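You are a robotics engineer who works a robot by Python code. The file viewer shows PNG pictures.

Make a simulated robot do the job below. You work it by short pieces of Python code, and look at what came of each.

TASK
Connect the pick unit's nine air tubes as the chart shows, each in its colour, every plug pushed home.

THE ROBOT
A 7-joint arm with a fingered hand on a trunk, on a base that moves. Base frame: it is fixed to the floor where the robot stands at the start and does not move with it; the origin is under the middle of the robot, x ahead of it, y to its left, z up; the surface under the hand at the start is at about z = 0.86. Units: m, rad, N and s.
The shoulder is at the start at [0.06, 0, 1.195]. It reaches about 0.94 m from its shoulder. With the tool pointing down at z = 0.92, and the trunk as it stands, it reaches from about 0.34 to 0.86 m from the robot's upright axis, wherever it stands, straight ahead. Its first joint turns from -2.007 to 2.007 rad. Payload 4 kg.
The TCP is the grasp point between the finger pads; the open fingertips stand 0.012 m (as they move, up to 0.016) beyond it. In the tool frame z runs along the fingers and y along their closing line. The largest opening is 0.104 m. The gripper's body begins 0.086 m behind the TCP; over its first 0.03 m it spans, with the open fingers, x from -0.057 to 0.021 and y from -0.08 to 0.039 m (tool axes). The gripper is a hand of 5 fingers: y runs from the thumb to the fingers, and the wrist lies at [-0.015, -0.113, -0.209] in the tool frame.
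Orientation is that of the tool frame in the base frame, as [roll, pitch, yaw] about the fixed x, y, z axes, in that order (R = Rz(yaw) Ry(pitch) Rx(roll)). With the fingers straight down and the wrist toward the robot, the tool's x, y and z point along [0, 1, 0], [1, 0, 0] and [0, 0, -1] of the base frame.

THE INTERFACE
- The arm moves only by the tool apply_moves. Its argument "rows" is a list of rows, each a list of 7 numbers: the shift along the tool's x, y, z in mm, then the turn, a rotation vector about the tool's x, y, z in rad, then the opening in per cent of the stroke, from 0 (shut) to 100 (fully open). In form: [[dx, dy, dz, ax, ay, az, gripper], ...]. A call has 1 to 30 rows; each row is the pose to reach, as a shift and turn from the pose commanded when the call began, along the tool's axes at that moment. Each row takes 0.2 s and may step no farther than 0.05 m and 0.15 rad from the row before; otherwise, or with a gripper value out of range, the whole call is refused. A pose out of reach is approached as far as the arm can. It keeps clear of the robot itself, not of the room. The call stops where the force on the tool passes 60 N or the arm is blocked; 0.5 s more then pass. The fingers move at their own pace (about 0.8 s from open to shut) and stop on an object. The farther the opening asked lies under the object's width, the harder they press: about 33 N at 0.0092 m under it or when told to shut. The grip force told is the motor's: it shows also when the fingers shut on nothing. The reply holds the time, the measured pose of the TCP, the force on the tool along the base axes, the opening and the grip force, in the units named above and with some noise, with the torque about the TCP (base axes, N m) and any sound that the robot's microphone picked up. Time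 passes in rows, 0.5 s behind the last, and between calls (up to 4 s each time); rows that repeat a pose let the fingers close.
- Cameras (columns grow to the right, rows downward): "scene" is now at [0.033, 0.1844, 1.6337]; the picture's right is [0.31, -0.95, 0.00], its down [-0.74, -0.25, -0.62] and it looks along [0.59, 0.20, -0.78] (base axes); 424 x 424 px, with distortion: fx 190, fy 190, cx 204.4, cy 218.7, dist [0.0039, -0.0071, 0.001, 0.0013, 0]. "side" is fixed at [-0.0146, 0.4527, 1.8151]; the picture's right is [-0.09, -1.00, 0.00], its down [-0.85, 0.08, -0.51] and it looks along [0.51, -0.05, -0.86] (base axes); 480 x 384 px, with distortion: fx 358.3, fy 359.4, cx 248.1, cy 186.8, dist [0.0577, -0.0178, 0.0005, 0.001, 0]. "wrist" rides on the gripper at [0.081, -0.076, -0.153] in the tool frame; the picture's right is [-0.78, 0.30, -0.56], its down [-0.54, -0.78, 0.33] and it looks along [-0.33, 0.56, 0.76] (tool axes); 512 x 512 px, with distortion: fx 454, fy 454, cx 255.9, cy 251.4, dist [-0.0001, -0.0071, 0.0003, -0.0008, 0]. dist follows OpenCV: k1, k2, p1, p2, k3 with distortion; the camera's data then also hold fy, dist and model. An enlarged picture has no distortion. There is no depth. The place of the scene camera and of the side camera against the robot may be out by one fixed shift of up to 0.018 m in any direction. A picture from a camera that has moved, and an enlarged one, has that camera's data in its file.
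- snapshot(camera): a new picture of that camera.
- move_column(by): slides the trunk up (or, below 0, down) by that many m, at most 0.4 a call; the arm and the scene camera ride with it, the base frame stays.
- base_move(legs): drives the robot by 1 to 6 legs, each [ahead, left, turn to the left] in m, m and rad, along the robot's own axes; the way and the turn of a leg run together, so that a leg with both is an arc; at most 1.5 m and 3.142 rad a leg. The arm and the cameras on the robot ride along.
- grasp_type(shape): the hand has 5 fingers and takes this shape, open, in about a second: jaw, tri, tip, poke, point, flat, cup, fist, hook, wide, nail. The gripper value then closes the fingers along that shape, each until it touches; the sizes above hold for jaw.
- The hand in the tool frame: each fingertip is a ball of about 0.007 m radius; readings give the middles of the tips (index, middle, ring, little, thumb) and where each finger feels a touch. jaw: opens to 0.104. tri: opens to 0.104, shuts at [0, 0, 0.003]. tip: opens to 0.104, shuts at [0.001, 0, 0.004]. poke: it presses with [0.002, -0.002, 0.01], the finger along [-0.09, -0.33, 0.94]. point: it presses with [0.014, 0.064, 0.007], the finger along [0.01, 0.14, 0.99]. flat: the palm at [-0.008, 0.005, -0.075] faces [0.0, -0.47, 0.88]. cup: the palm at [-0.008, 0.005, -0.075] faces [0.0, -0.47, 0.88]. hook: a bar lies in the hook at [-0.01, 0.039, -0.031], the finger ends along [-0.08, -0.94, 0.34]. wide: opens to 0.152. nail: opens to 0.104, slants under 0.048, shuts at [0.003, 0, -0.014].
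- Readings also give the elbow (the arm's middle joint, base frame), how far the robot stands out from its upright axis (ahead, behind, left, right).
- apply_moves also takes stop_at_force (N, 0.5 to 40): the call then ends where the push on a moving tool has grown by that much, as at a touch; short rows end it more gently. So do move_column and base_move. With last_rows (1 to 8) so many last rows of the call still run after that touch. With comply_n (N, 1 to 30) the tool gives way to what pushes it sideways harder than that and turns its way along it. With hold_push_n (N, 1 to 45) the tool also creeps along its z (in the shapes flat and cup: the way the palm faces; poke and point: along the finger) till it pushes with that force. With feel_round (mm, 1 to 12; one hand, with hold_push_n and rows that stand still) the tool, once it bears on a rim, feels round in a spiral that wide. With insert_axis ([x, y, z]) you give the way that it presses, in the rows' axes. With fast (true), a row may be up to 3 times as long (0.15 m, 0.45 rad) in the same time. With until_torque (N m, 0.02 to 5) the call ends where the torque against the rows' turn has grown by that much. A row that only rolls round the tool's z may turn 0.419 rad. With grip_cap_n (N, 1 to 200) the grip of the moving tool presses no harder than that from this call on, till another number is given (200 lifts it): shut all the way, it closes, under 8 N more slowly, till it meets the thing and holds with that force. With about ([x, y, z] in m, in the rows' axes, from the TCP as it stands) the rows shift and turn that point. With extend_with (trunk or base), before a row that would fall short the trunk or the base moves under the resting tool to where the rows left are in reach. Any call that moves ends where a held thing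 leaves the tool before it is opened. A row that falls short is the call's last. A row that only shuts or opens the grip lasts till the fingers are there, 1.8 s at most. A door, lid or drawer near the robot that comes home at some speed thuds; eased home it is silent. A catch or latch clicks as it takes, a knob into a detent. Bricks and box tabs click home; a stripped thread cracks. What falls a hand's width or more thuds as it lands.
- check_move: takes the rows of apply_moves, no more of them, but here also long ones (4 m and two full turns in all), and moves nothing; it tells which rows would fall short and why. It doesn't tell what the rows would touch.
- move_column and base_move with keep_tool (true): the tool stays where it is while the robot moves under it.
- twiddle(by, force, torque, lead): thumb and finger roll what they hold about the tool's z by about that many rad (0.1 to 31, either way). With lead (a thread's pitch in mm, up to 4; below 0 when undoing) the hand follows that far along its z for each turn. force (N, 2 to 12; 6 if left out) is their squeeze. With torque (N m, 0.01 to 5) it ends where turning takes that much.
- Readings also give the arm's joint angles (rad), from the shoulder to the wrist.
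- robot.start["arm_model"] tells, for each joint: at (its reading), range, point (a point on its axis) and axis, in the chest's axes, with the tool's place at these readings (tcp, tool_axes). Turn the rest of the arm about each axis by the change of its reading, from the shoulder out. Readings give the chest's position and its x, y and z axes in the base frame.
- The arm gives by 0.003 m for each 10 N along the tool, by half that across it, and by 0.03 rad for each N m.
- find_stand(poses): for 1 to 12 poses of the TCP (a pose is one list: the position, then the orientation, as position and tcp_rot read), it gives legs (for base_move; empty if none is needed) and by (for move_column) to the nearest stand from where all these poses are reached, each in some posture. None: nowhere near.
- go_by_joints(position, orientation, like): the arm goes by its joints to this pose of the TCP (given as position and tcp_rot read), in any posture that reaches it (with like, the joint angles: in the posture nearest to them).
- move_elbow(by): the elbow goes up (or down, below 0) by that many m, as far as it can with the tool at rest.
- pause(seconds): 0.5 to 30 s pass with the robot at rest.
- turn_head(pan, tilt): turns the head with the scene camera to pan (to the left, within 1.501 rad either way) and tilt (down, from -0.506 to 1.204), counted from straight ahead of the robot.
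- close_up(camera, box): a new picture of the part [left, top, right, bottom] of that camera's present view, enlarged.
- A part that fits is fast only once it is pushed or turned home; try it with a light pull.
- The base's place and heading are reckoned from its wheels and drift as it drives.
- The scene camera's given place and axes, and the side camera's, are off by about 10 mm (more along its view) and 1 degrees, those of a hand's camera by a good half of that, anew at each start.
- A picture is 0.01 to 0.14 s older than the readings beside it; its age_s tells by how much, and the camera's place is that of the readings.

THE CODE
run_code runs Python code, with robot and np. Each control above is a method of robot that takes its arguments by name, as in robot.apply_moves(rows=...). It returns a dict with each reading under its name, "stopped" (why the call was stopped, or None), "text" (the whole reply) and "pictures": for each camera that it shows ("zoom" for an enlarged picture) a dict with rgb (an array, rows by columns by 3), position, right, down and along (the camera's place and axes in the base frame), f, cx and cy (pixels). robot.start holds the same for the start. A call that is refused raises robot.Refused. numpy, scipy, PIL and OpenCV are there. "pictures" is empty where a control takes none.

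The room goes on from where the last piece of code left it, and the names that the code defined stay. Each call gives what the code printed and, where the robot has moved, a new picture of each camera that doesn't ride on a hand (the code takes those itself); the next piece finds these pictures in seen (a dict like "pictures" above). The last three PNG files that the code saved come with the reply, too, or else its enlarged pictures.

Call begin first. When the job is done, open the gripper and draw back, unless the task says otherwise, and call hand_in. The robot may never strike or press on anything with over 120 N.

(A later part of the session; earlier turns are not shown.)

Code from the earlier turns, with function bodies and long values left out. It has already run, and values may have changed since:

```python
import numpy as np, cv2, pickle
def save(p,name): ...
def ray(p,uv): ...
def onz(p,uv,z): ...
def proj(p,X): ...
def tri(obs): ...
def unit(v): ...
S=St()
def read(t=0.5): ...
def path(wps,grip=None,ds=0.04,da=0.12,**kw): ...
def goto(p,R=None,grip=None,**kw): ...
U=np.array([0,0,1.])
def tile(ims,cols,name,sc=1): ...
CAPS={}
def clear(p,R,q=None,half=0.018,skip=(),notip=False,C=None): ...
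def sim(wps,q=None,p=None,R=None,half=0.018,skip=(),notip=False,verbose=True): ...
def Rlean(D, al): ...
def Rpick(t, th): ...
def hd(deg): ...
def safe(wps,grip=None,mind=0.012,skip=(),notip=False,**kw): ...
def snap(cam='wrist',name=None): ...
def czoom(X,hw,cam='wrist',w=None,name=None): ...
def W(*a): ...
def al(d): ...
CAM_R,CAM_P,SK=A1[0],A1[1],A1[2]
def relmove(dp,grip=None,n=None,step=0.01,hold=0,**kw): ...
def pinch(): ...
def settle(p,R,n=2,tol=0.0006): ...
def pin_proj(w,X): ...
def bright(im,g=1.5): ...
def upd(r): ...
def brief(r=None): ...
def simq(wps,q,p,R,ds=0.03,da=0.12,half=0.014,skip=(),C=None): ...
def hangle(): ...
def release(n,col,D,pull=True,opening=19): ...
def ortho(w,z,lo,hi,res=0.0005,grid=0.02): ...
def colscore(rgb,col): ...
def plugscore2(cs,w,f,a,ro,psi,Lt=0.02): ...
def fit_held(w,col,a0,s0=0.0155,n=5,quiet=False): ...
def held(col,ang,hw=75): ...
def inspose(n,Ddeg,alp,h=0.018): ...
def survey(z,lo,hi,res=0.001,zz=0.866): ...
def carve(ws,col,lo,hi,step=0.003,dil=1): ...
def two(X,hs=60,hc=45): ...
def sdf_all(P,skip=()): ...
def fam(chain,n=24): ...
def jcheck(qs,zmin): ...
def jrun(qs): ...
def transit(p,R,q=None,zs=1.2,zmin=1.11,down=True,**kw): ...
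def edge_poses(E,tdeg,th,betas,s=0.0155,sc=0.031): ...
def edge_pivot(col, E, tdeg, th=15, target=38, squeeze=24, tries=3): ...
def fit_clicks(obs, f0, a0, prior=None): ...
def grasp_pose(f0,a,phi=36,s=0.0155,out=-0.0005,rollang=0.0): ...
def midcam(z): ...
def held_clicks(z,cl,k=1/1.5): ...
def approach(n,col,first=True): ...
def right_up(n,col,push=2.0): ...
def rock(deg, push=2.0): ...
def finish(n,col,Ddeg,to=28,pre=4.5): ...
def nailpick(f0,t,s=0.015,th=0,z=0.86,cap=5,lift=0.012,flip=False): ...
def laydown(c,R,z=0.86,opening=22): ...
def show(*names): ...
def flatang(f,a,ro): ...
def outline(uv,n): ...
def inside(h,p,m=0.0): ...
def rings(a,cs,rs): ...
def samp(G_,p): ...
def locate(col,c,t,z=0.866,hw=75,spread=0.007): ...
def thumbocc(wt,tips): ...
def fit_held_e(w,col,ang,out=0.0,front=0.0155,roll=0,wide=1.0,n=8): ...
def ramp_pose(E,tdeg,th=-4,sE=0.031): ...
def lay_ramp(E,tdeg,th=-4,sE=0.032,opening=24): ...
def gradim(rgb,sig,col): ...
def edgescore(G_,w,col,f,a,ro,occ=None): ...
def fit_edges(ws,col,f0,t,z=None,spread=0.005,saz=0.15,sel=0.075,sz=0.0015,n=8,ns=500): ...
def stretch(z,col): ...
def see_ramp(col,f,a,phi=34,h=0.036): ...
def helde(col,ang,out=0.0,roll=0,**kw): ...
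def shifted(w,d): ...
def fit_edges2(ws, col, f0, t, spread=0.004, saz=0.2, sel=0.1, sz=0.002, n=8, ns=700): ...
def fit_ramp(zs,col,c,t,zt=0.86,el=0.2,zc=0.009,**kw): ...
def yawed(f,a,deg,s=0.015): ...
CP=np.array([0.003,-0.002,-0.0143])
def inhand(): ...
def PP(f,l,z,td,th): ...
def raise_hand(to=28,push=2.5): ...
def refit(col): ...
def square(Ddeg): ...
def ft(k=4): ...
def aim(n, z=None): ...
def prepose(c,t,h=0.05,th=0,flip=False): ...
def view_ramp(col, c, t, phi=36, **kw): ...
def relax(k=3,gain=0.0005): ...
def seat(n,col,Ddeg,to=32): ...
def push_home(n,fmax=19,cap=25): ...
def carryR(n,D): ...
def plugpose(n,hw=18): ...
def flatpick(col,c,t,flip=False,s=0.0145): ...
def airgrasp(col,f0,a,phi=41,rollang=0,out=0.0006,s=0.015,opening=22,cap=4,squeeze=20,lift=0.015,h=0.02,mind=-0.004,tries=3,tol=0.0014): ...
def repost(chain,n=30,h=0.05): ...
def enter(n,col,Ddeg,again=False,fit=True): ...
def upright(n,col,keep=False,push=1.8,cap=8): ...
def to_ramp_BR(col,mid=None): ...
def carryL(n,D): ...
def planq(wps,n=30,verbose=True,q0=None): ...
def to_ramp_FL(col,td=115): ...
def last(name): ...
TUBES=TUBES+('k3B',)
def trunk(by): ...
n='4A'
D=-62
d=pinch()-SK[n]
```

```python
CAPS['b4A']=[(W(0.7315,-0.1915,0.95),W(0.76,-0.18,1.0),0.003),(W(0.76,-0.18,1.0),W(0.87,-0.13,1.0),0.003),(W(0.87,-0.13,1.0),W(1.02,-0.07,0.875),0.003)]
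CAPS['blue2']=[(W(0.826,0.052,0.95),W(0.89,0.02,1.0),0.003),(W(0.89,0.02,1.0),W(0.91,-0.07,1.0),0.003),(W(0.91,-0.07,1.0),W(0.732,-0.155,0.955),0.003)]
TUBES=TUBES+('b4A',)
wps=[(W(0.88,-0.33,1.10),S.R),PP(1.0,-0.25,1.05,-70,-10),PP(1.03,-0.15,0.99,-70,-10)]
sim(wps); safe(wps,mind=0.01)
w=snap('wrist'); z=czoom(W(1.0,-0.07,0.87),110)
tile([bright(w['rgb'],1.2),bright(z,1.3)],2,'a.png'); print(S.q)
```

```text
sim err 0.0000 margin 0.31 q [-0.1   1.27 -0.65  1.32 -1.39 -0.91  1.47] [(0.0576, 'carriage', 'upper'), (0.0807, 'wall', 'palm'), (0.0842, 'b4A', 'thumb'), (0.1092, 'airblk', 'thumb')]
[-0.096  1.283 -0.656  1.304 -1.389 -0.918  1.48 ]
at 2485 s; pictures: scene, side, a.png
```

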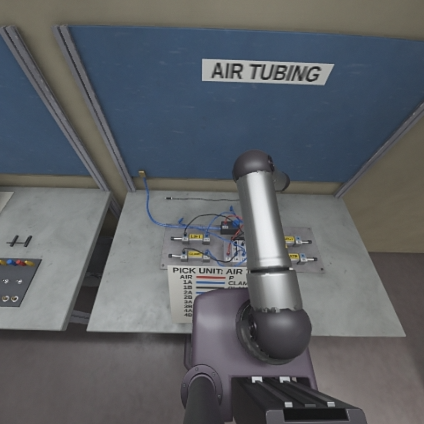

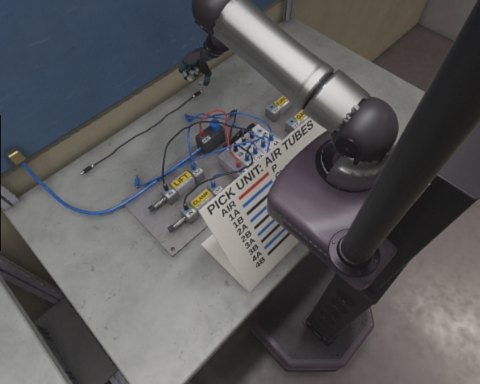

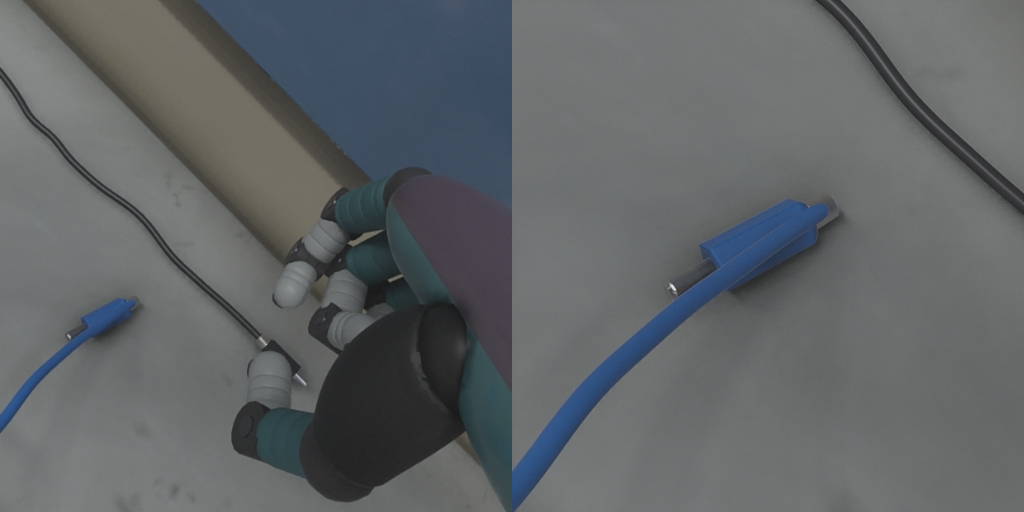

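```python
wA=snap('wrist')
safe([PP(1.03,-0.06,0.99,-10,-15)],mind=0.01); wB=snap('wrist')
def bluemask(w):
    r=w['rgb'].astype(int); return ((r[...,2]-r[...,0])>35)&((r[...,2]-r[...,1])>15)
def along_ray(wa,uv,others,z0=0.865,z1=1.05):
    out=[]
    dts=[cv2.distanceTransform(bluemask(w).astype(np.uint8),cv2.DIST_L2,3) for w in others]
    for z in np.arange(z0,z1,0.0005):
        X=onz(wa,uv,z); s=[]
        for w,dt in zip(others,dts):
            u,v=proj(w,X)[0]; s.append(dt[int(round(v)),int(round(u))] if 0<=u<dt.shape[1]-1 and 0<=v<dt.shape[0]-1 else 0)
        if min(s)>0: out.append((z,min(s)))
    return out
for uv in [(72,347),(50,364),(30,383),(12,408)]:
    o=along_ray(wA,uv,[wB]); 
    zs=np.array([x[0] for x in o]); 
    if len(zs):
        grp=np.split(zs,np.where(np.diff(zs)>0.002)[0]+1); print(uv,[ (np.round(onz(wA,uv,g.mean()),4),round(g[-1]-g[0],4)) for g in grp])
tile([bright(wA['rgb'],1.2),bright(wB['rgb'],1.2)],2,'a.png')
```

```text
(72, 347) [(array([ 0.9871, -0.0987,  0.936 ]), np.float64(0.142))]
(50, 364) [(array([ 0.9791, -0.0964,  0.922 ]), np.float64(0.114))]
(30, 383) [(array([ 0.9698, -0.0958,  0.912 ]), np.float64(0.094))]
(12, 408) [(array([ 0.9578, -0.1   ,  0.9222]), np.float64(0.0955)), (array([ 0.9541, -0.1055,  0.9745]), np.float64(0.002))]
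at 2488 s; pictures: scene, side, a.png
```

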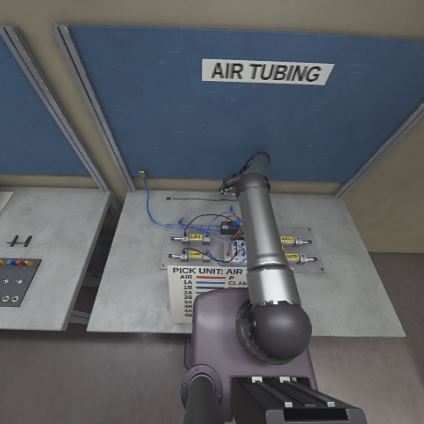

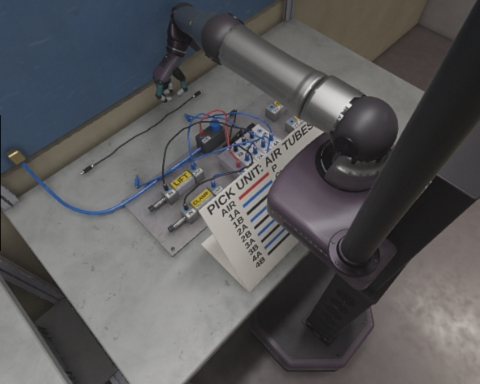

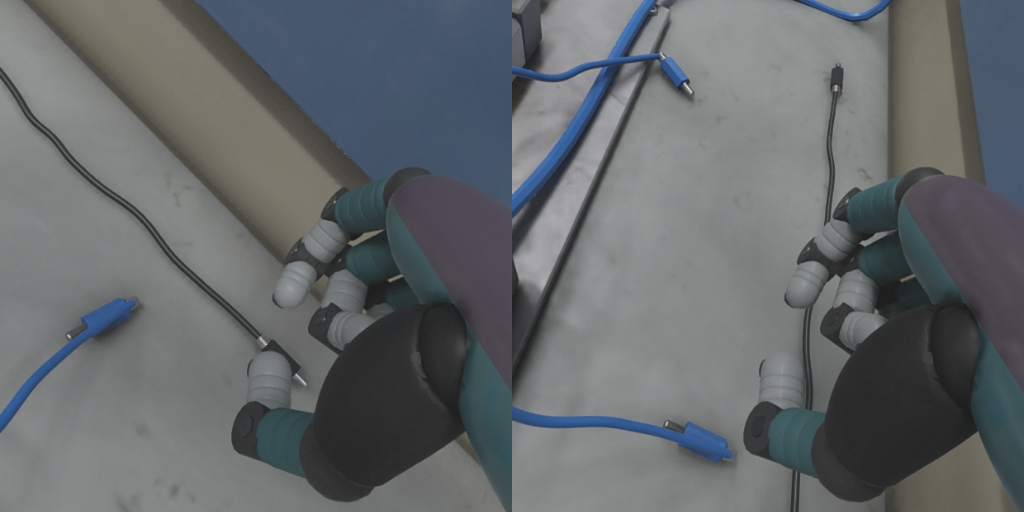

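```python
zs_=czoom(W(0.97,-0.1,0.9),30,'side')
pts=[]
for uv in [(160,434),(130,426),(100,421),(70,421),(40,421),(10,416)]:
    col=bluemask(wB)[:,uv[0]]; vs=np.where(col[400:460])[0]+400; uv=(uv[0],vs.mean())
    o=along_ray(wB,uv,[zs_]); zz=np.array([x[0] for x in o])
    if len(zz):
        grp=np.split(zz,np.where(np.diff(zz)>0.002)[0]+1); print(uv,[ (np.round(onz(wB,uv,g.mean()),4).tolist(),round(float(g[-1]-g[0]),4)) for g in grp])
save(bright(zs_,1.3),'a.png')
```

```text
(160, np.float64(435.0)) [([1.0101, -0.0894, 0.868], 0.006), ([1.0076, -0.0919, 0.8865], 0.006)]
(130, np.float64(427.0)) [([0.9908, -0.092, 0.894], 0.01)]
(100, np.float64(422.0)) [([0.9757, -0.0946, 0.9087], 0.0145)]
(70, np.float64(421.0)) [([0.9627, -0.0968, 0.9102], 0.0055), ([0.9633, -0.0989, 0.9262], 0.0065)]
(40, np.float64(421.5)) [([0.9526, -0.1022, 0.9332], 0.0055)]
(10, np.float64(416.0)) [([0.9399, -0.1013, 0.9245], 0.004), ([0.9421, -0.1031, 0.9397], 0.0045)]
at 2488 s; pictures: a.png
```

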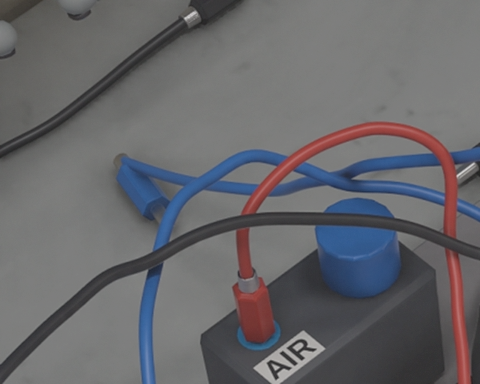

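```python
A4=SK['4A']
def TP(p,td,th=0): return (np.array(p,float),Rpick(hd(td),al(th)))
def polar(c,r,az,z): v=c+r*hd(az); return W(v[0],v[1],z)
G0=W(0.984,-0.0932,0.899)
chain=[TP(G0+0.06*U,8),TP(G0,8),TP(G0+0.08*U,8),TP(polar(A4,0.27,0,1.03),-5),TP(polar(A4,0.27,-30,1.03),-30),TP(polar(A4,0.28,-60,1.03),-60),TP(polar(A4,0.29,-90,1.02),-90),TP(polar(A4,0.31,-110,0.98),-110),TP(polar(A4,0.32,-110,0.93),-110),TP(polar(A4,0.295,-110,0.89),-110)]
sim(chain); print(simq(chain,S.q,S.p,S.R))
q=S.q.copy(); p,R=S.p,S.R
for wp in chain:
    e,mm,cl,s6,q=simq([wp],q,p,R); p,R=wp; print(np.round(q,2),round(mm,2),round(s6,2))
```

```text
sim err 0.0000 margin 0.47 q [ 0.7   1.4  -0.7   1.82 -0.93 -1.14  0.64] [(0.0008, 'b4A', 'tip'), (0.036, 'table', 'tip'), (0.0371, 'plate', 'tip'), (0.0404, 'rodG', 'idx')]
(np.float64(1.2678489544601177e-05), 0.47445889563389, np.float64(0.08850017461718934), np.float64(1.1338070908657258), array([ 0.7045,  1.3961, -0.6955,  1.8219, -0.9322, -1.1338,  0.6415]))
[-0.11  1.41 -0.67  0.99 -1.83 -1.45  0.68] 0.49 1.45
[-0.07  1.54 -0.65  0.89 -1.8  -1.4   0.67] 0.58 1.4
[-0.11  1.37 -0.69  1.02 -1.84 -1.47  0.69] 0.54 1.42
[ 0.06  1.33 -0.74  0.94 -1.82 -1.53  0.82] 0.47 1.49
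[ 0.27  1.31 -0.77  1.03 -1.71 -1.45  0.92] 0.49 1.45
[ 0.41  1.23 -0.82  1.31 -1.57 -1.31  0.96] 0.59 1.31
[ 0.53  1.14 -0.86  1.69 -1.36 -1.19  0.9 ] 0.73 1.19
[ 0.66  1.19 -0.83  1.91 -1.13 -1.16  0.77] 0.74 1.16
[ 0.72  1.32 -0.77  1.82 -1.05 -1.15  0.72] 0.79 1.15
[ 0.7   1.4  -0.7   1.82 -0.93 -1.13  0.64] 0.83 1.13
at 2488 s; pictures: none, as the robot has not moved
```

```python
upd(robot.grasp_type(shape='jaw')); S.g=100
relmove(0*U,grip=24,n=1,hold=2,grip_cap_n=10); print(np.round(S.tips*1000,1))
goto(*TP(G0+0.05*U,8),ds=0.02); settle(*TP(G0+0.05*U,8))
goto(*TP(G0+0.004*U,8),ds=0.005,stop_at_force=2.5); brief()
w=snap('wrist'); z=czoom(G0,90)
im=bright(z,1.3).copy()
for X in (G0,S.p): 
    u,v=pin_proj(z,X[None])[0]; cv2.circle(im,(int(u),int(v)),4,(255,255,0),1)
tile([im,bright(czoom(G0,25,'side'),1.3)],2,'a.png')
```

```text
[[  5.8  19.4   3.9]
 [-11.2  19.    3.9]
 [-28.2  20.6   1.5]
 [-43.2  21.5 -12. ]
 [  0.2 -18.8   3.1]]
t 2496.5 p [ 0.9839 -0.095   0.9033] F [0.8 1.2 0.8] w 0.0236 gf 0.0 tips [5.6, 20.5, 4.5, 0.0, -20.4, 3.3]
at 2497 s; pictures: scene, side, a.png
```

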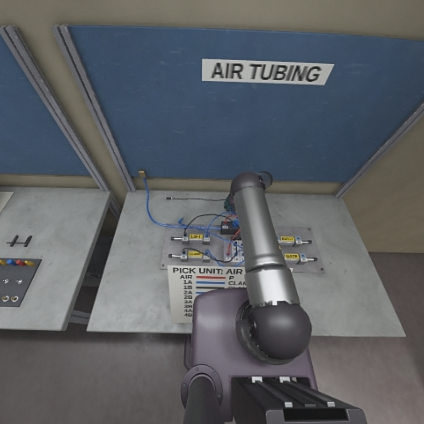

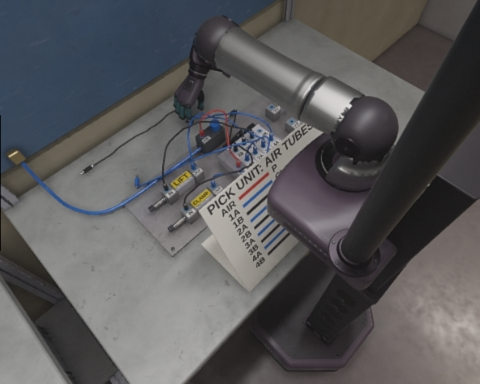

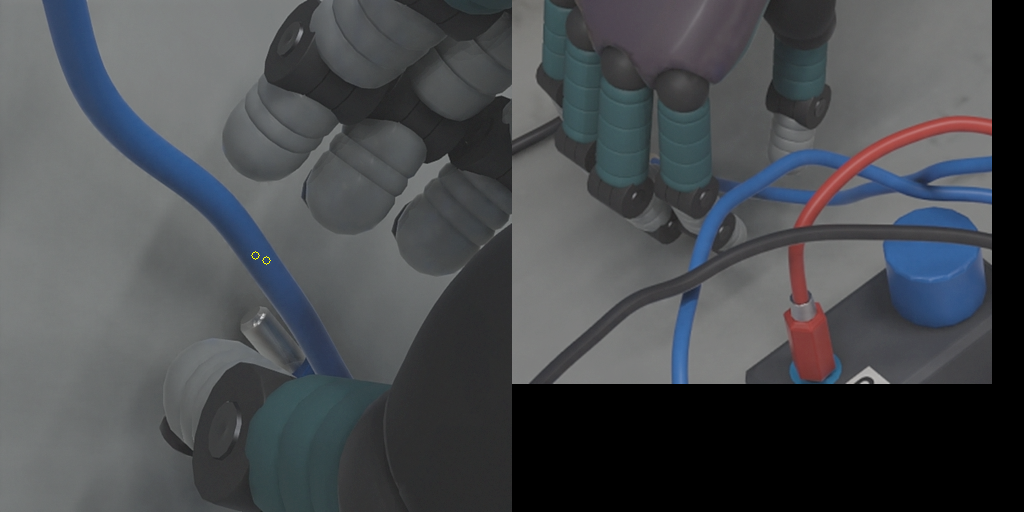

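```python
relmove(-0.004*U,step=0.002,stop_at_force=2.5)
relmove(0*U,grip=0,n=1,hold=6,grip_cap_n=10); brief()
relmove(0.07*U,step=0.01,stop_at_force=2.5); brief()
tile([bright(snap('wrist')['rgb'],1.2),bright(czoom(S.p-0.02*U,40,'side'),1.3),bright(czoom(W(0.92,-0.1,0.95),30,'scene'),1.3)],3,'a.png')
```

```text
t 2499.4 p [ 0.9846 -0.092   0.899 ] F [-0.  -0.1  0. ] w 0.0 gf 9.8 tips [7.2, 2.8, 4.4, 0.6, -7.8, 3.9] 
t 2502.7 p [ 0.984  -0.0936  0.9667] F [ 0.1 -0.8 -0.2] w 0.0 gf 10.1 tips [8.0, 3.0, 4.3, 0.6, -7.8, 3.9]
at 2503 s; pictures: scene, side, a.png
```

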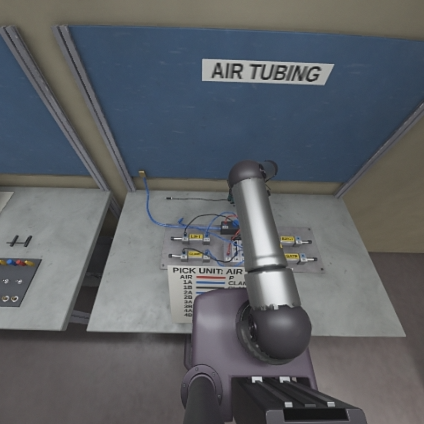

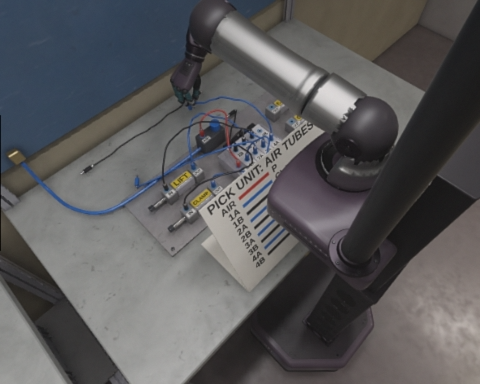

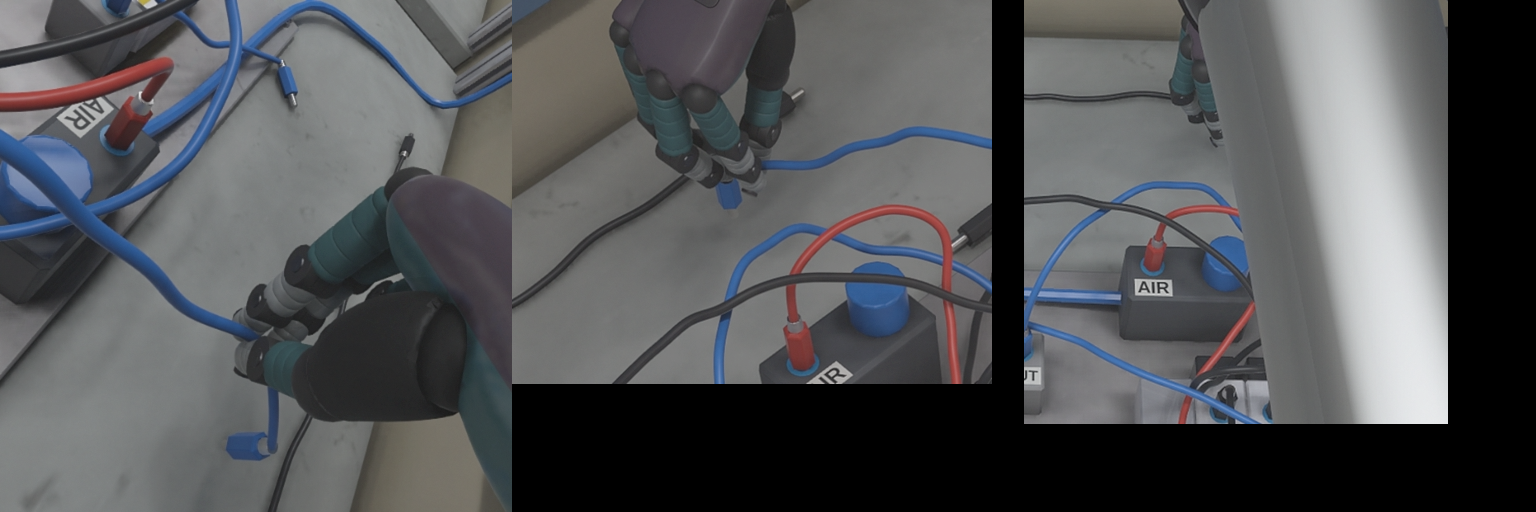

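```python
wps=[TP(polar(A4,0.27,15,1.02),8),TP(polar(A4,0.27,0,1.03),-5),TP(polar(A4,0.27,-30,1.03),-30),TP(polar(A4,0.28,-60,1.03),-60),TP(polar(A4,0.29,-90,1.02),-90),TP(polar(A4,0.305,-110,0.98),-110)]
safe(wps,mind=0.01,ds=0.015,da=0.08,stop_at_force=2.5,skip=TUBES); brief()
tile([bright(snap('wrist')['rgb'],1.2),bright(czoom(W(0.7,-0.4,0.9),45,'scene'),1.3)],2,'a.png')
```

```text
t 2531.6 p [ 0.6268 -0.4753  0.9801] F [ 0.6 -0.9 -0.7] w 0.0 gf 10.3 tips [8.0, 3.0, 4.3, -0.2, -8.0, 3.9]
at 2532 s; pictures: scene, side, a.png
```

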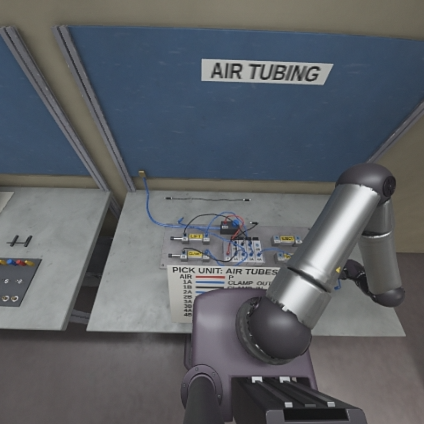

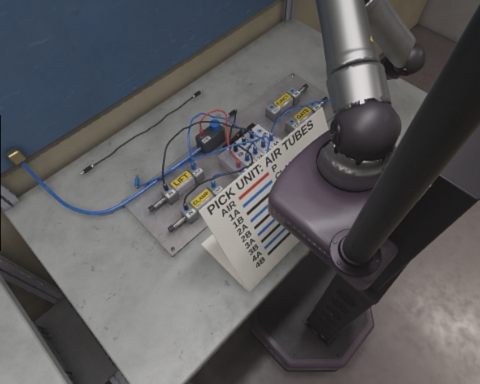

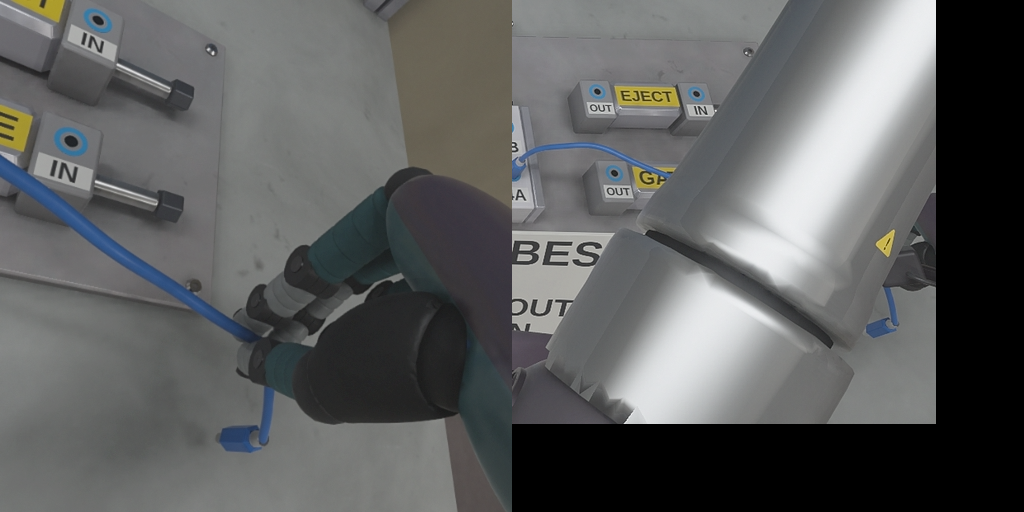

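```python
w=snap('wrist'); zc=czoom(W(0.7,-0.4,0.9),45,'scene')
Xf,e1=tri([(w,(262,440)),(zc,(382,325))]); Xt,e2=tri([(w,(218,438)),(zc,(355,333))]); print(Xf,e1,Xt,e2, np.linalg.norm(Xf-Xt)); print(S.p, np.linalg.norm((S.p-A4)[:2]))
save(bright(czoom(Xf,15,'scene'),1.3),'a.png')
```

```text
[ 0.5884 -0.512   0.9247] [np.float64(0.7194441828349575), np.float64(0.48456563140416253)] [ 0.5894 -0.5079  0.8891] [np.float64(1.4043089964176847), np.float64(1.0582367874376133)] 0.03583709436726119
[ 0.6268 -0.4753  0.9801] 0.3025120946591786
at 2532 s; pictures: a.png
```

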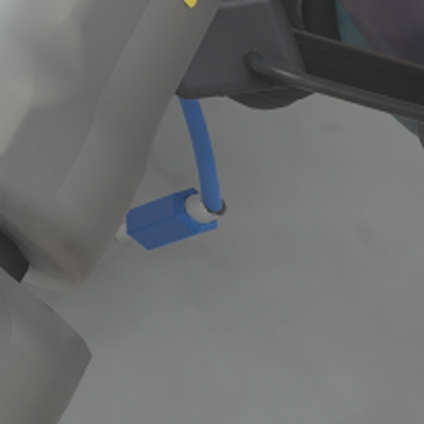

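```python
safe([TP(polar(A4,0.312,-110,0.96),-105,28)],mind=0.01,ds=0.01,da=0.06,stop_at_force=2.5,skip=TUBES); brief(); read()
w=snap('wrist'); zc=czoom(W(0.58,-0.53,0.9),20,'scene')
tile([bright(w['rgb'],1.2),bright(zc,1.3)],2,'a.png')
```

```text
t 2534.2 p [ 0.6253 -0.4851  0.9621] F [ 0.4 -0.5  0.1] w 0.0 gf 10.0 tips [8.0, 3.0, 4.3, -0.2, -8.0, 3.9]
at 2535 s; pictures: scene, side, a.png
```

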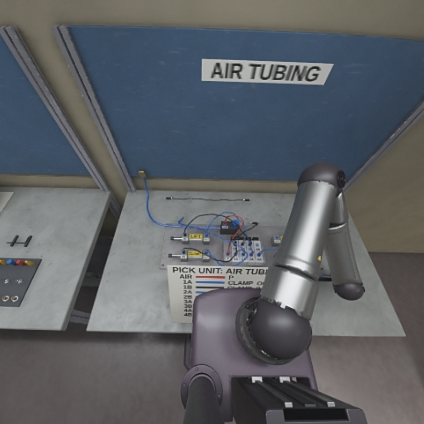

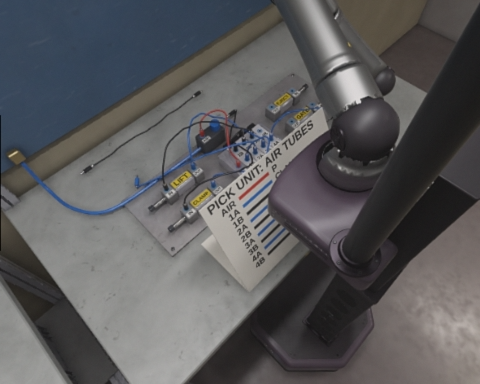

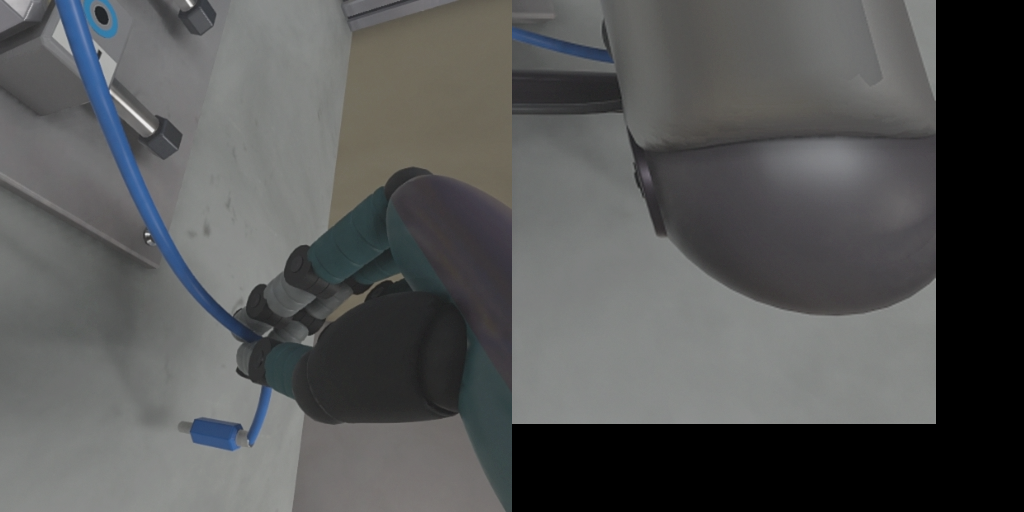

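```python
o,dv=ray(w,(248,440)); ss=np.arange(0.15,0.35,0.001); dd=np.linalg.norm(o+ss[:,None]*dv-S.p,axis=1); k=np.where(dd<0.0755)[0][-1]; Xf=o+ss[k]*dv; print(Xf)
dz=Xf[2]-0.046-0.86; print('gap',dz)
inw=unit((A4-Xf)*[1,1,0])
p0=S.p.copy(); wps=[(p0-(dz+0.002)*U,S.R)]+[(p0-(dz+0.002)*U+0.044*np.sin(a_)*inw-0.038*(1-np.cos(a_))*U,S.R) for a_ in np.radians([25,50,72,88])]
print(wps[-1][0])
if wps[-1][0][2]>0.882:
    path(wps,ds=0.006,stop_at_force=2.5); brief()
save(bright(snap('wrist')['rgb'],1.2),'a.png')
```

```text
[ 0.5863 -0.5408  0.9307]
gap 0.02470868664656256
[ 0.6423 -0.4447  0.8987]
t 2538.9 p [ 0.6425 -0.4455  0.9003] F [0.1 1.1 0. ] w 0.0 gf 10.6 tips [8.0, 3.0, 4.3, -0.2, -8.0, 3.9]
at 2539 s; pictures: scene, side, a.png
```

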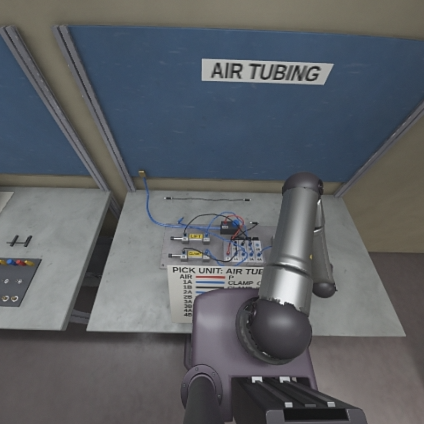

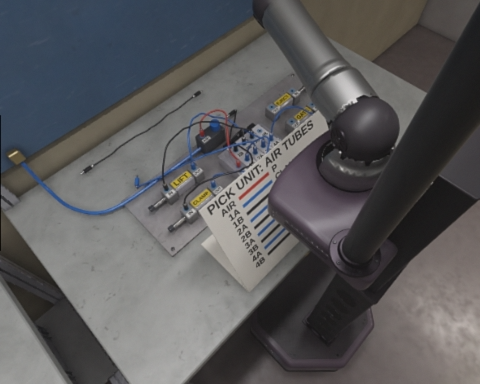

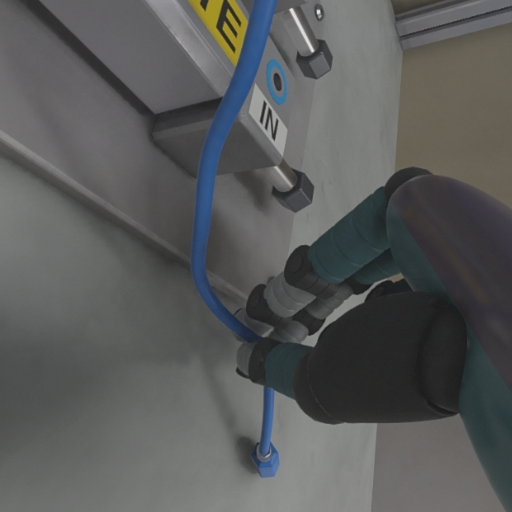

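```python
relmove(0*U,grip=30,n=1,hold=2)
relmove(-0.06*S.R[:,2]+0.03*U,step=0.01,stop_at_force=2.5); brief()
safe([PP(0.60,-0.53,1.0,-110,0)],mind=0.01,skip=TUBES)
upd(robot.grasp_type(shape='nail')); S.g=100; relmove(0*U,grip=26,n=1,hold=2)
w=snap('wrist'); tile([bright(w['rgb'],1.2),bright(czoom(W(0.7,-0.35,0.9),45,'scene'),1.3)],2,'a.png')
```

```text
t 2544.4 p [ 0.6486 -0.417   0.9818] F [-0.7  0.7  0.1] w 0.0321 gf 0.1 tips [5.6, 21.2, 4.2, 0.2, -24.3, 3.5]
at 2549 s; pictures: scene, side, a.png
```

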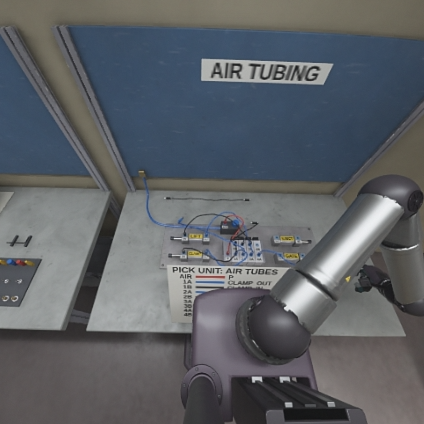

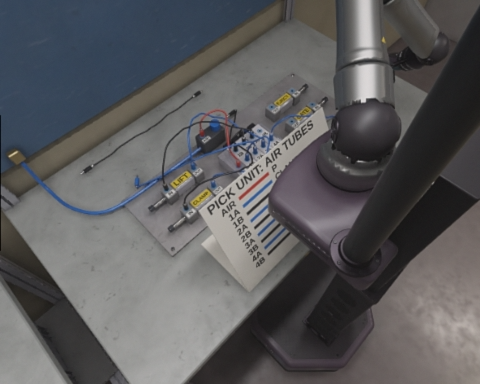

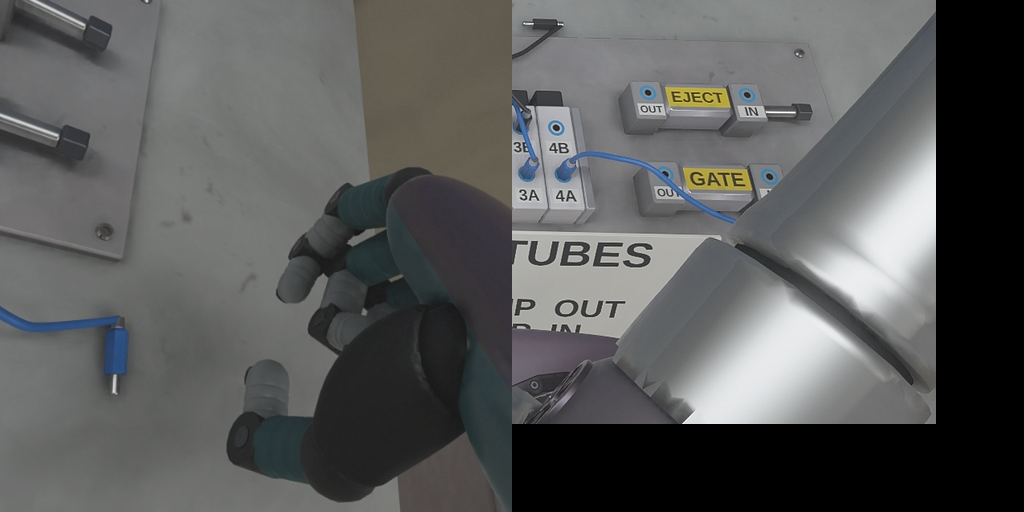

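```python
print('4A free plug',onz(w,(116,350),0.866),onz(w,(114,392),0.866))
P4A=onz(w,(116,350),0.866)
CAPS['b4A']=[(W(0.7315,-0.1915,0.95),W(0.725,-0.22,0.995),0.003),(W(0.725,-0.22,0.995),W(0.68,-0.33,0.96),0.003),(W(0.68,-0.33,0.96),W(0.63,-0.45,0.88),0.003)]
c=W(1.092,-0.185,0.866); t=hd(-90); p,R=prepose(c,t)
wps=[PP(0.75,-0.50,1.05,-95,0),PP(0.98,-0.30,1.02,-90,0),(p+0.03*U,R),(p,R)]
sim(wps); safe(wps,grip=26,mind=0.002)
f0,t1,sc,im=locate('black',c,t); tile([im,bright(snap('wrist')['rgb'],1.2)],2,'a.png'); print(S.q)
```

```text
4A free plug [ 0.6137 -0.514   0.866 ] [ 0.5897 -0.5162  0.866 ]
sim err 0.0000 margin 0.86 q [-0.05  1.48 -0.56  1.05 -1.37 -0.44  1.7 ] [(0.0203, 'wall', 'idx'), (0.036, 'table', 'tip'), (0.0441, 'carriage', 'upper'), (0.0905, 'blue2', 'cam')]
lying [ 1.0911 -0.2021  0.866 ] az -90.0 score 0.90
[-0.051  1.466 -0.543  1.072 -1.342 -0.44   1.662]
at 2555 s; pictures: scene, side, a.png
```

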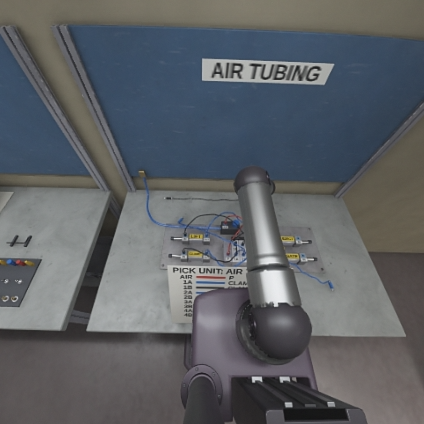

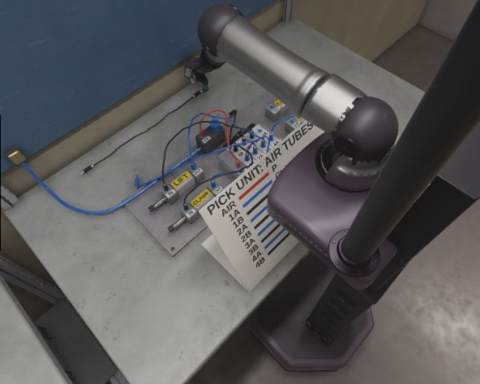

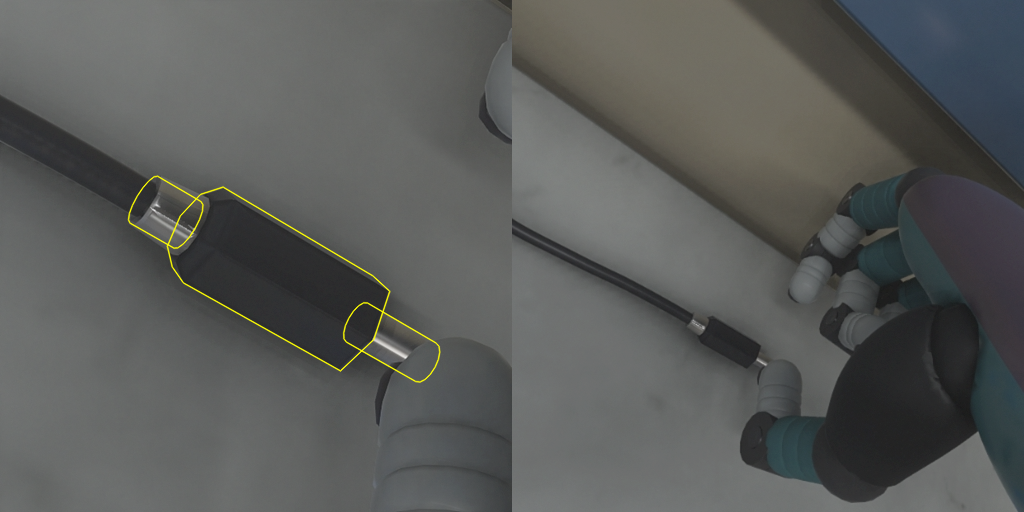

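```python
nailpick(f0,t1,s=0.0145,cap=6)
i0=helde('black',-2,out=0.005,roll=30,wide=0.8)
wps=[PP(1.088,-0.21,0.89,-90,0),PP(1.07,-0.36,0.905,-90,0),PP(1.00,-0.47,0.915,-92,0),PP(0.902,-0.545,0.912,-94,-3),PP(0.902,-0.545,0.905,-94,-5)]
sim(wps)
safe(wps,mind=0.002,ds=0.015,stop_at_force=2.5); brief()
i1=helde('black',-5,out=0.005,roll=30,wide=0.7,front=0.016)
tile([i0,i1,bright(czoom(W(0.95,-0.3,0.9),80,'side'),1.3)],3,'a.png')
```

```text
STOPPED stopped in row 9: touch
t 2562.4 p [ 1.0914 -0.191   0.853 ] F [0.4 0.  2.9] w 0.0094 gf 5.5 tips [4.0, 11.1, -13.9, 4.1, -12.9, -14.6] i[4, 7, -12] t[3, -8, -13]
t 2563.3 p [ 1.0929 -0.1909  0.8641] F [0.1 0.1 0. ] w 0.0085 gf 5.6 tips [3.6, 10.3, -14.3, 4.1, -12.9, -14.6] i[4, 5, -13] t[3, -9, -13]
held: angle -0.5 yaw 2.5 out 4.9 y 0.7 front 13.6 roll 29 score 0.70 tip [-22.6  -0.2  -9.6]
sim err 0.0000 margin 0.77 q [ 0.68  1.59 -0.67  0.81 -1.47 -0.94  1.49] [(0.0161, 'table', 'tip'), (0.022, 'wall', 'idx'), (0.0347, 'carriage', 'upper'), (0.0375, 'plate', 'tip')]
t 2582.7 p [ 0.9016 -0.5466  0.8929] F [-0.3 -0.  -0.4] w 0.0062 gf 5.9 tips [4.9, 8.5, -14.5, 4.4, -12.4, -14.9] i[3, 4, -8] t[5, -8, -10]
held: angle -6.3 yaw 0.3 out 8.0 y 1.1 front 12.9 roll -27 score 0.81 tip [-22.6  -0.7  -9.1]
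at 2583 s; pictures: scene, side, a.png
```

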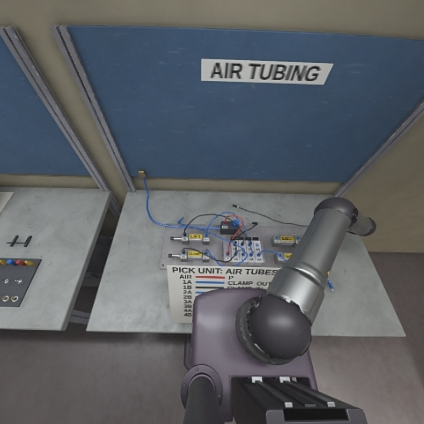

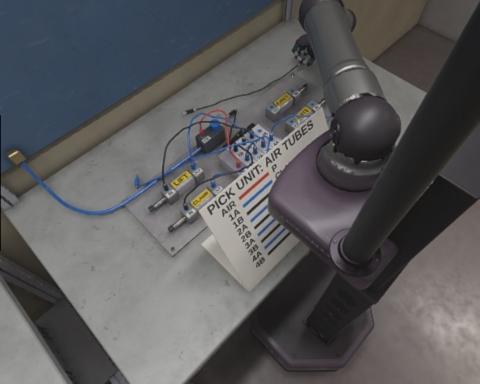

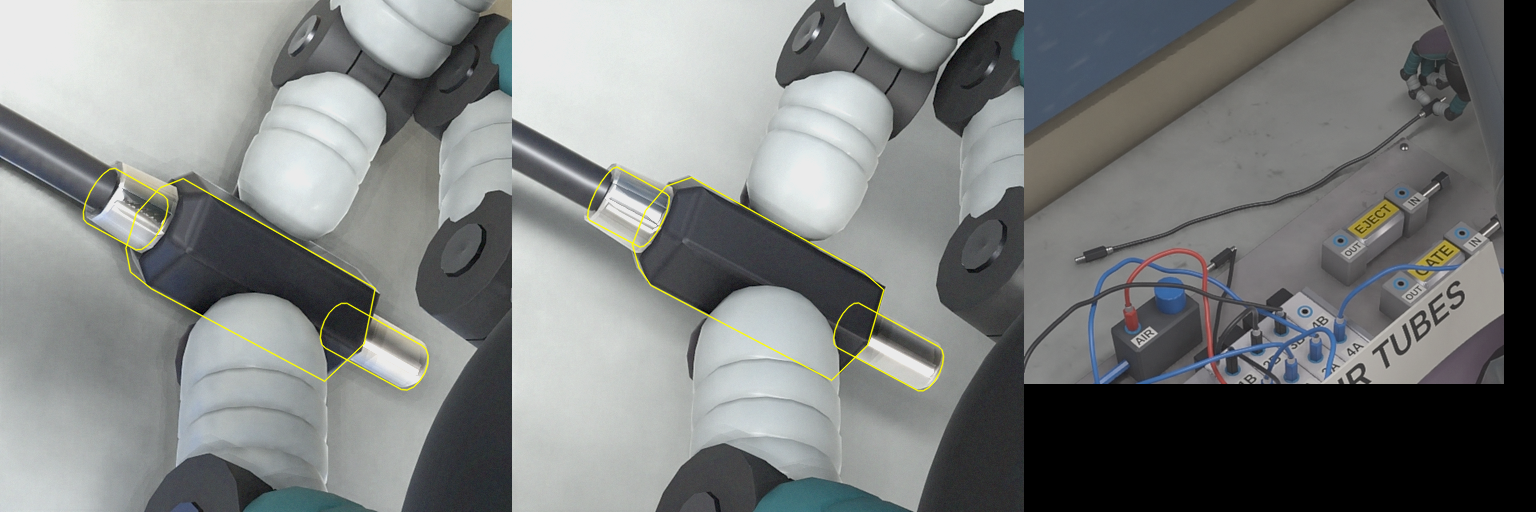

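```python
f,a=lay_ramp(W(0.903,-0.5118,0.872),-96,th=float(np.clip(hangle()-5,-11,2)),sE=0.033)
f1,a1,fl,ims=see_ramp('black',f,a,phi=40)
tile(ims,2,'a.png')
```

```text
t 2589.2 p [ 0.8995 -0.5343  0.8607] F [-0.7 -0.5  0. ] w 0.0062 gf 5.9 tips [4.9, 8.5, -14.5, 2.9, -12.5, -15.9] i[2, 4, -10] t[3, -8, -11]
ferrule at [ 0.9007 -0.5135  0.8692]
ramp f [ 0.8953 -0.5441  0.864 ] az -101.1 el -11.6 mid z 0.8671 flat 30 score 0.84 shift [0.2 0. ]
at 2595 s; pictures: scene, side, a.png
```

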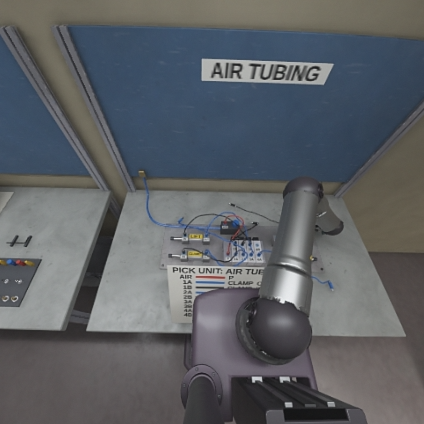

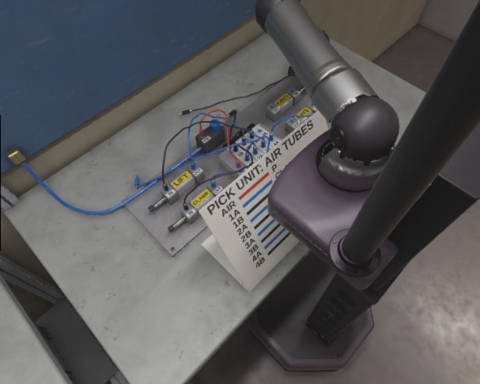

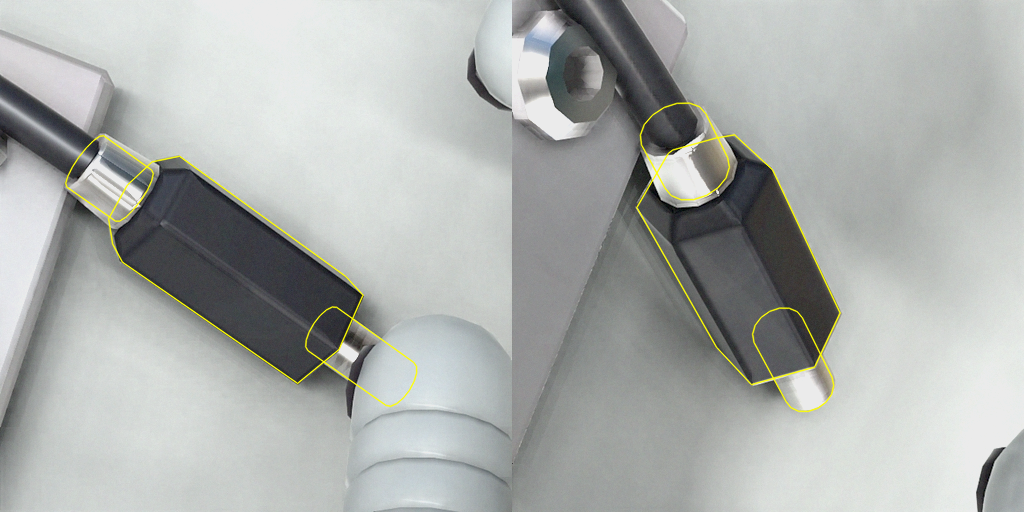

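```python
f2,a2=yawed(f1+0.0008*U,a1,6)
ok,ims=airgrasp('black',f2,a2,phi=42,rollang=-5,out=0.0006)
print(ok); tile(ims,len(ims),'a.png')
```

```text
left over 1.9 mm
t 2601.4 p [ 0.8992 -0.5415  0.8574] F [ 0.7 -0.1  2.9] w 0.0087 gf 3.9 tips [2.3, 10.2, -13.6, 2.8, -14.8, -14.6] i[4, 8, -11] t[3, -8, -13]
held: angle 40.2 yaw -0.5 out 0.1 y 1.4 front 14.3 roll -7 score 0.64 tip [-17.   -0.8   2.8]
t 2602.6 p [ 0.8993 -0.5415  0.8578] F [1.1 0.  3.2] w 0.0066 gf 19.5 tips [4.1, 8.9, -14.1, 2.8, -14.8, -14.6] i[2, 5, -9] t[1, -8, -9]
t 2603.6 p [ 0.8971 -0.5425  0.87  ] F [-0.  -0.5 -0.4] w 0.007 gf 8.6 tips [4.1, 8.9, -14.1, 2.8, -14.8, -14.6] i[1, 4, -11] t[0, -8, -11]
held: angle 38.6 yaw 0.1 out 0.4 y 0.6 front 13.7 roll -7 score 0.72 tip [-16.8  -1.3   2. ]
True
at 2604 s; pictures: scene, side, a.png
```

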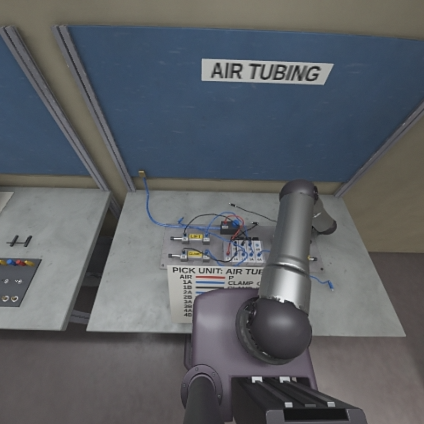

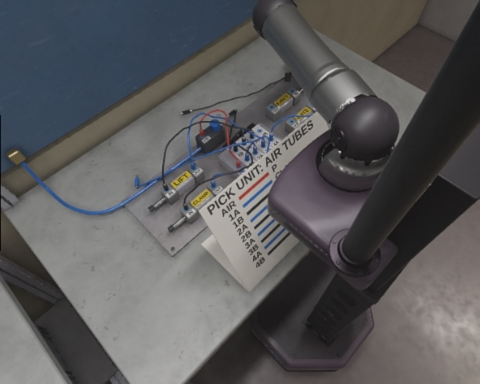

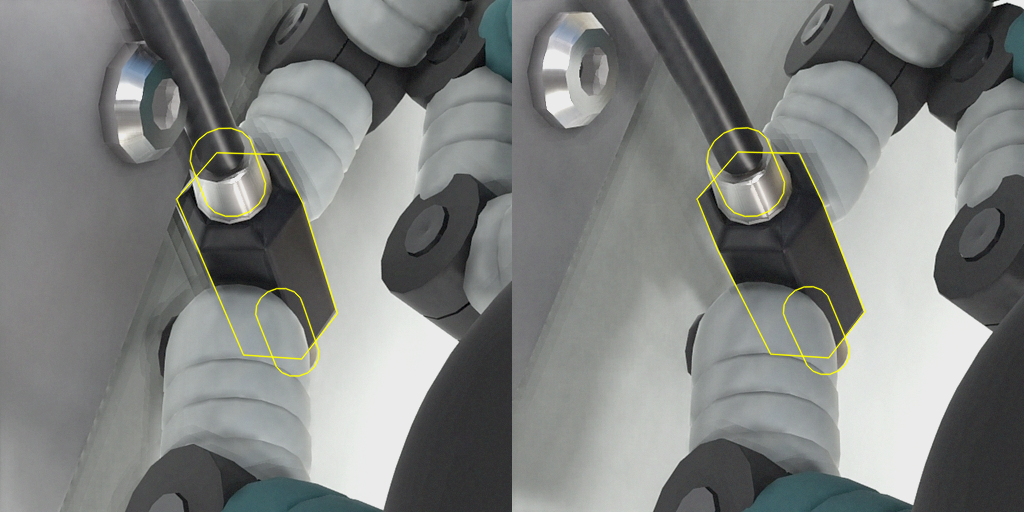

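```python
n='4B'
for Dd in (-25,-35,-45,-52,-60,-70):
    out=[]
    for alp,h in ((49,-0.004),(32,-0.012)):
        R=Rlean(hd(Dd),al(alp)); p=SK[n]+(0.027+h)*U-R@CP; out.append([c for c in clear(p,R,None,half=0.012,skip=TUBES[:-1]) if c[1].startswith('plug') or c[2] not in ('tip',)][:3])
    print(Dd,out)
```

```text
-25 [[(0.0034, 'plug3B', 'idx'), (0.0082, 'manif', 'knuckle'), (0.0096, 'solen', 'knuckle')], [(0.0016, 'plug3B', 'idx'), (0.0172, 'solen', 'knuckle'), (0.0285, 'plug2B', 'idx')]]
-35 [[(0.0068, 'manif', 'knuckle'), (0.0081, 'plug3B', 'idx'), (0.0104, 'solen', 'knuckle')], [(0.0063, 'plug3B', 'idx'), (0.0172, 'solen', 'knuckle'), (0.0247, 'plug4A', 'thumb')]]
-45 [[(0.0054, 'manif', 'knuckle'), (0.0112, 'plug3B', 'tip'), (0.0116, 'solen', 'knuckle')], [(0.011, 'plug3B', 'idx'), (0.0172, 'solen', 'knuckle'), (0.0193, 'plug4A', 'thumb')]]
-52 [[(0.005, 'manif', 'knuckle'), (0.0127, 'plug3B', 'tip'), (0.0141, 'solen', 'knuckle')], [(0.0128, 'plug3B', 'tip'), (0.0156, 'plug4A', 'thumb'), (0.0261, 'b4A', 'thumb')]]
-60 [[(0.0055, 'manif', 'knuckle'), (0.0121, 'plug4A', 'thumb'), (0.0146, 'plug3B', 'tip')], [(0.0114, 'plug4A', 'thumb'), (0.0147, 'plug3B', 'tip'), (0.0224, 'b4A', 'thumb')]]
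-70 [[(0.0068, 'manif', 'knuckle'), (0.0072, 'plug4A', 'thumb'), (0.0154, 'b4A', 'thumb')], [(0.0066, 'plug4A', 'thumb'), (0.0151, 'b4A', 'thumb'), (0.0171, 'plug3B', 'tip')]]
at 2604 s; pictures: none, as the robot has not moved
```

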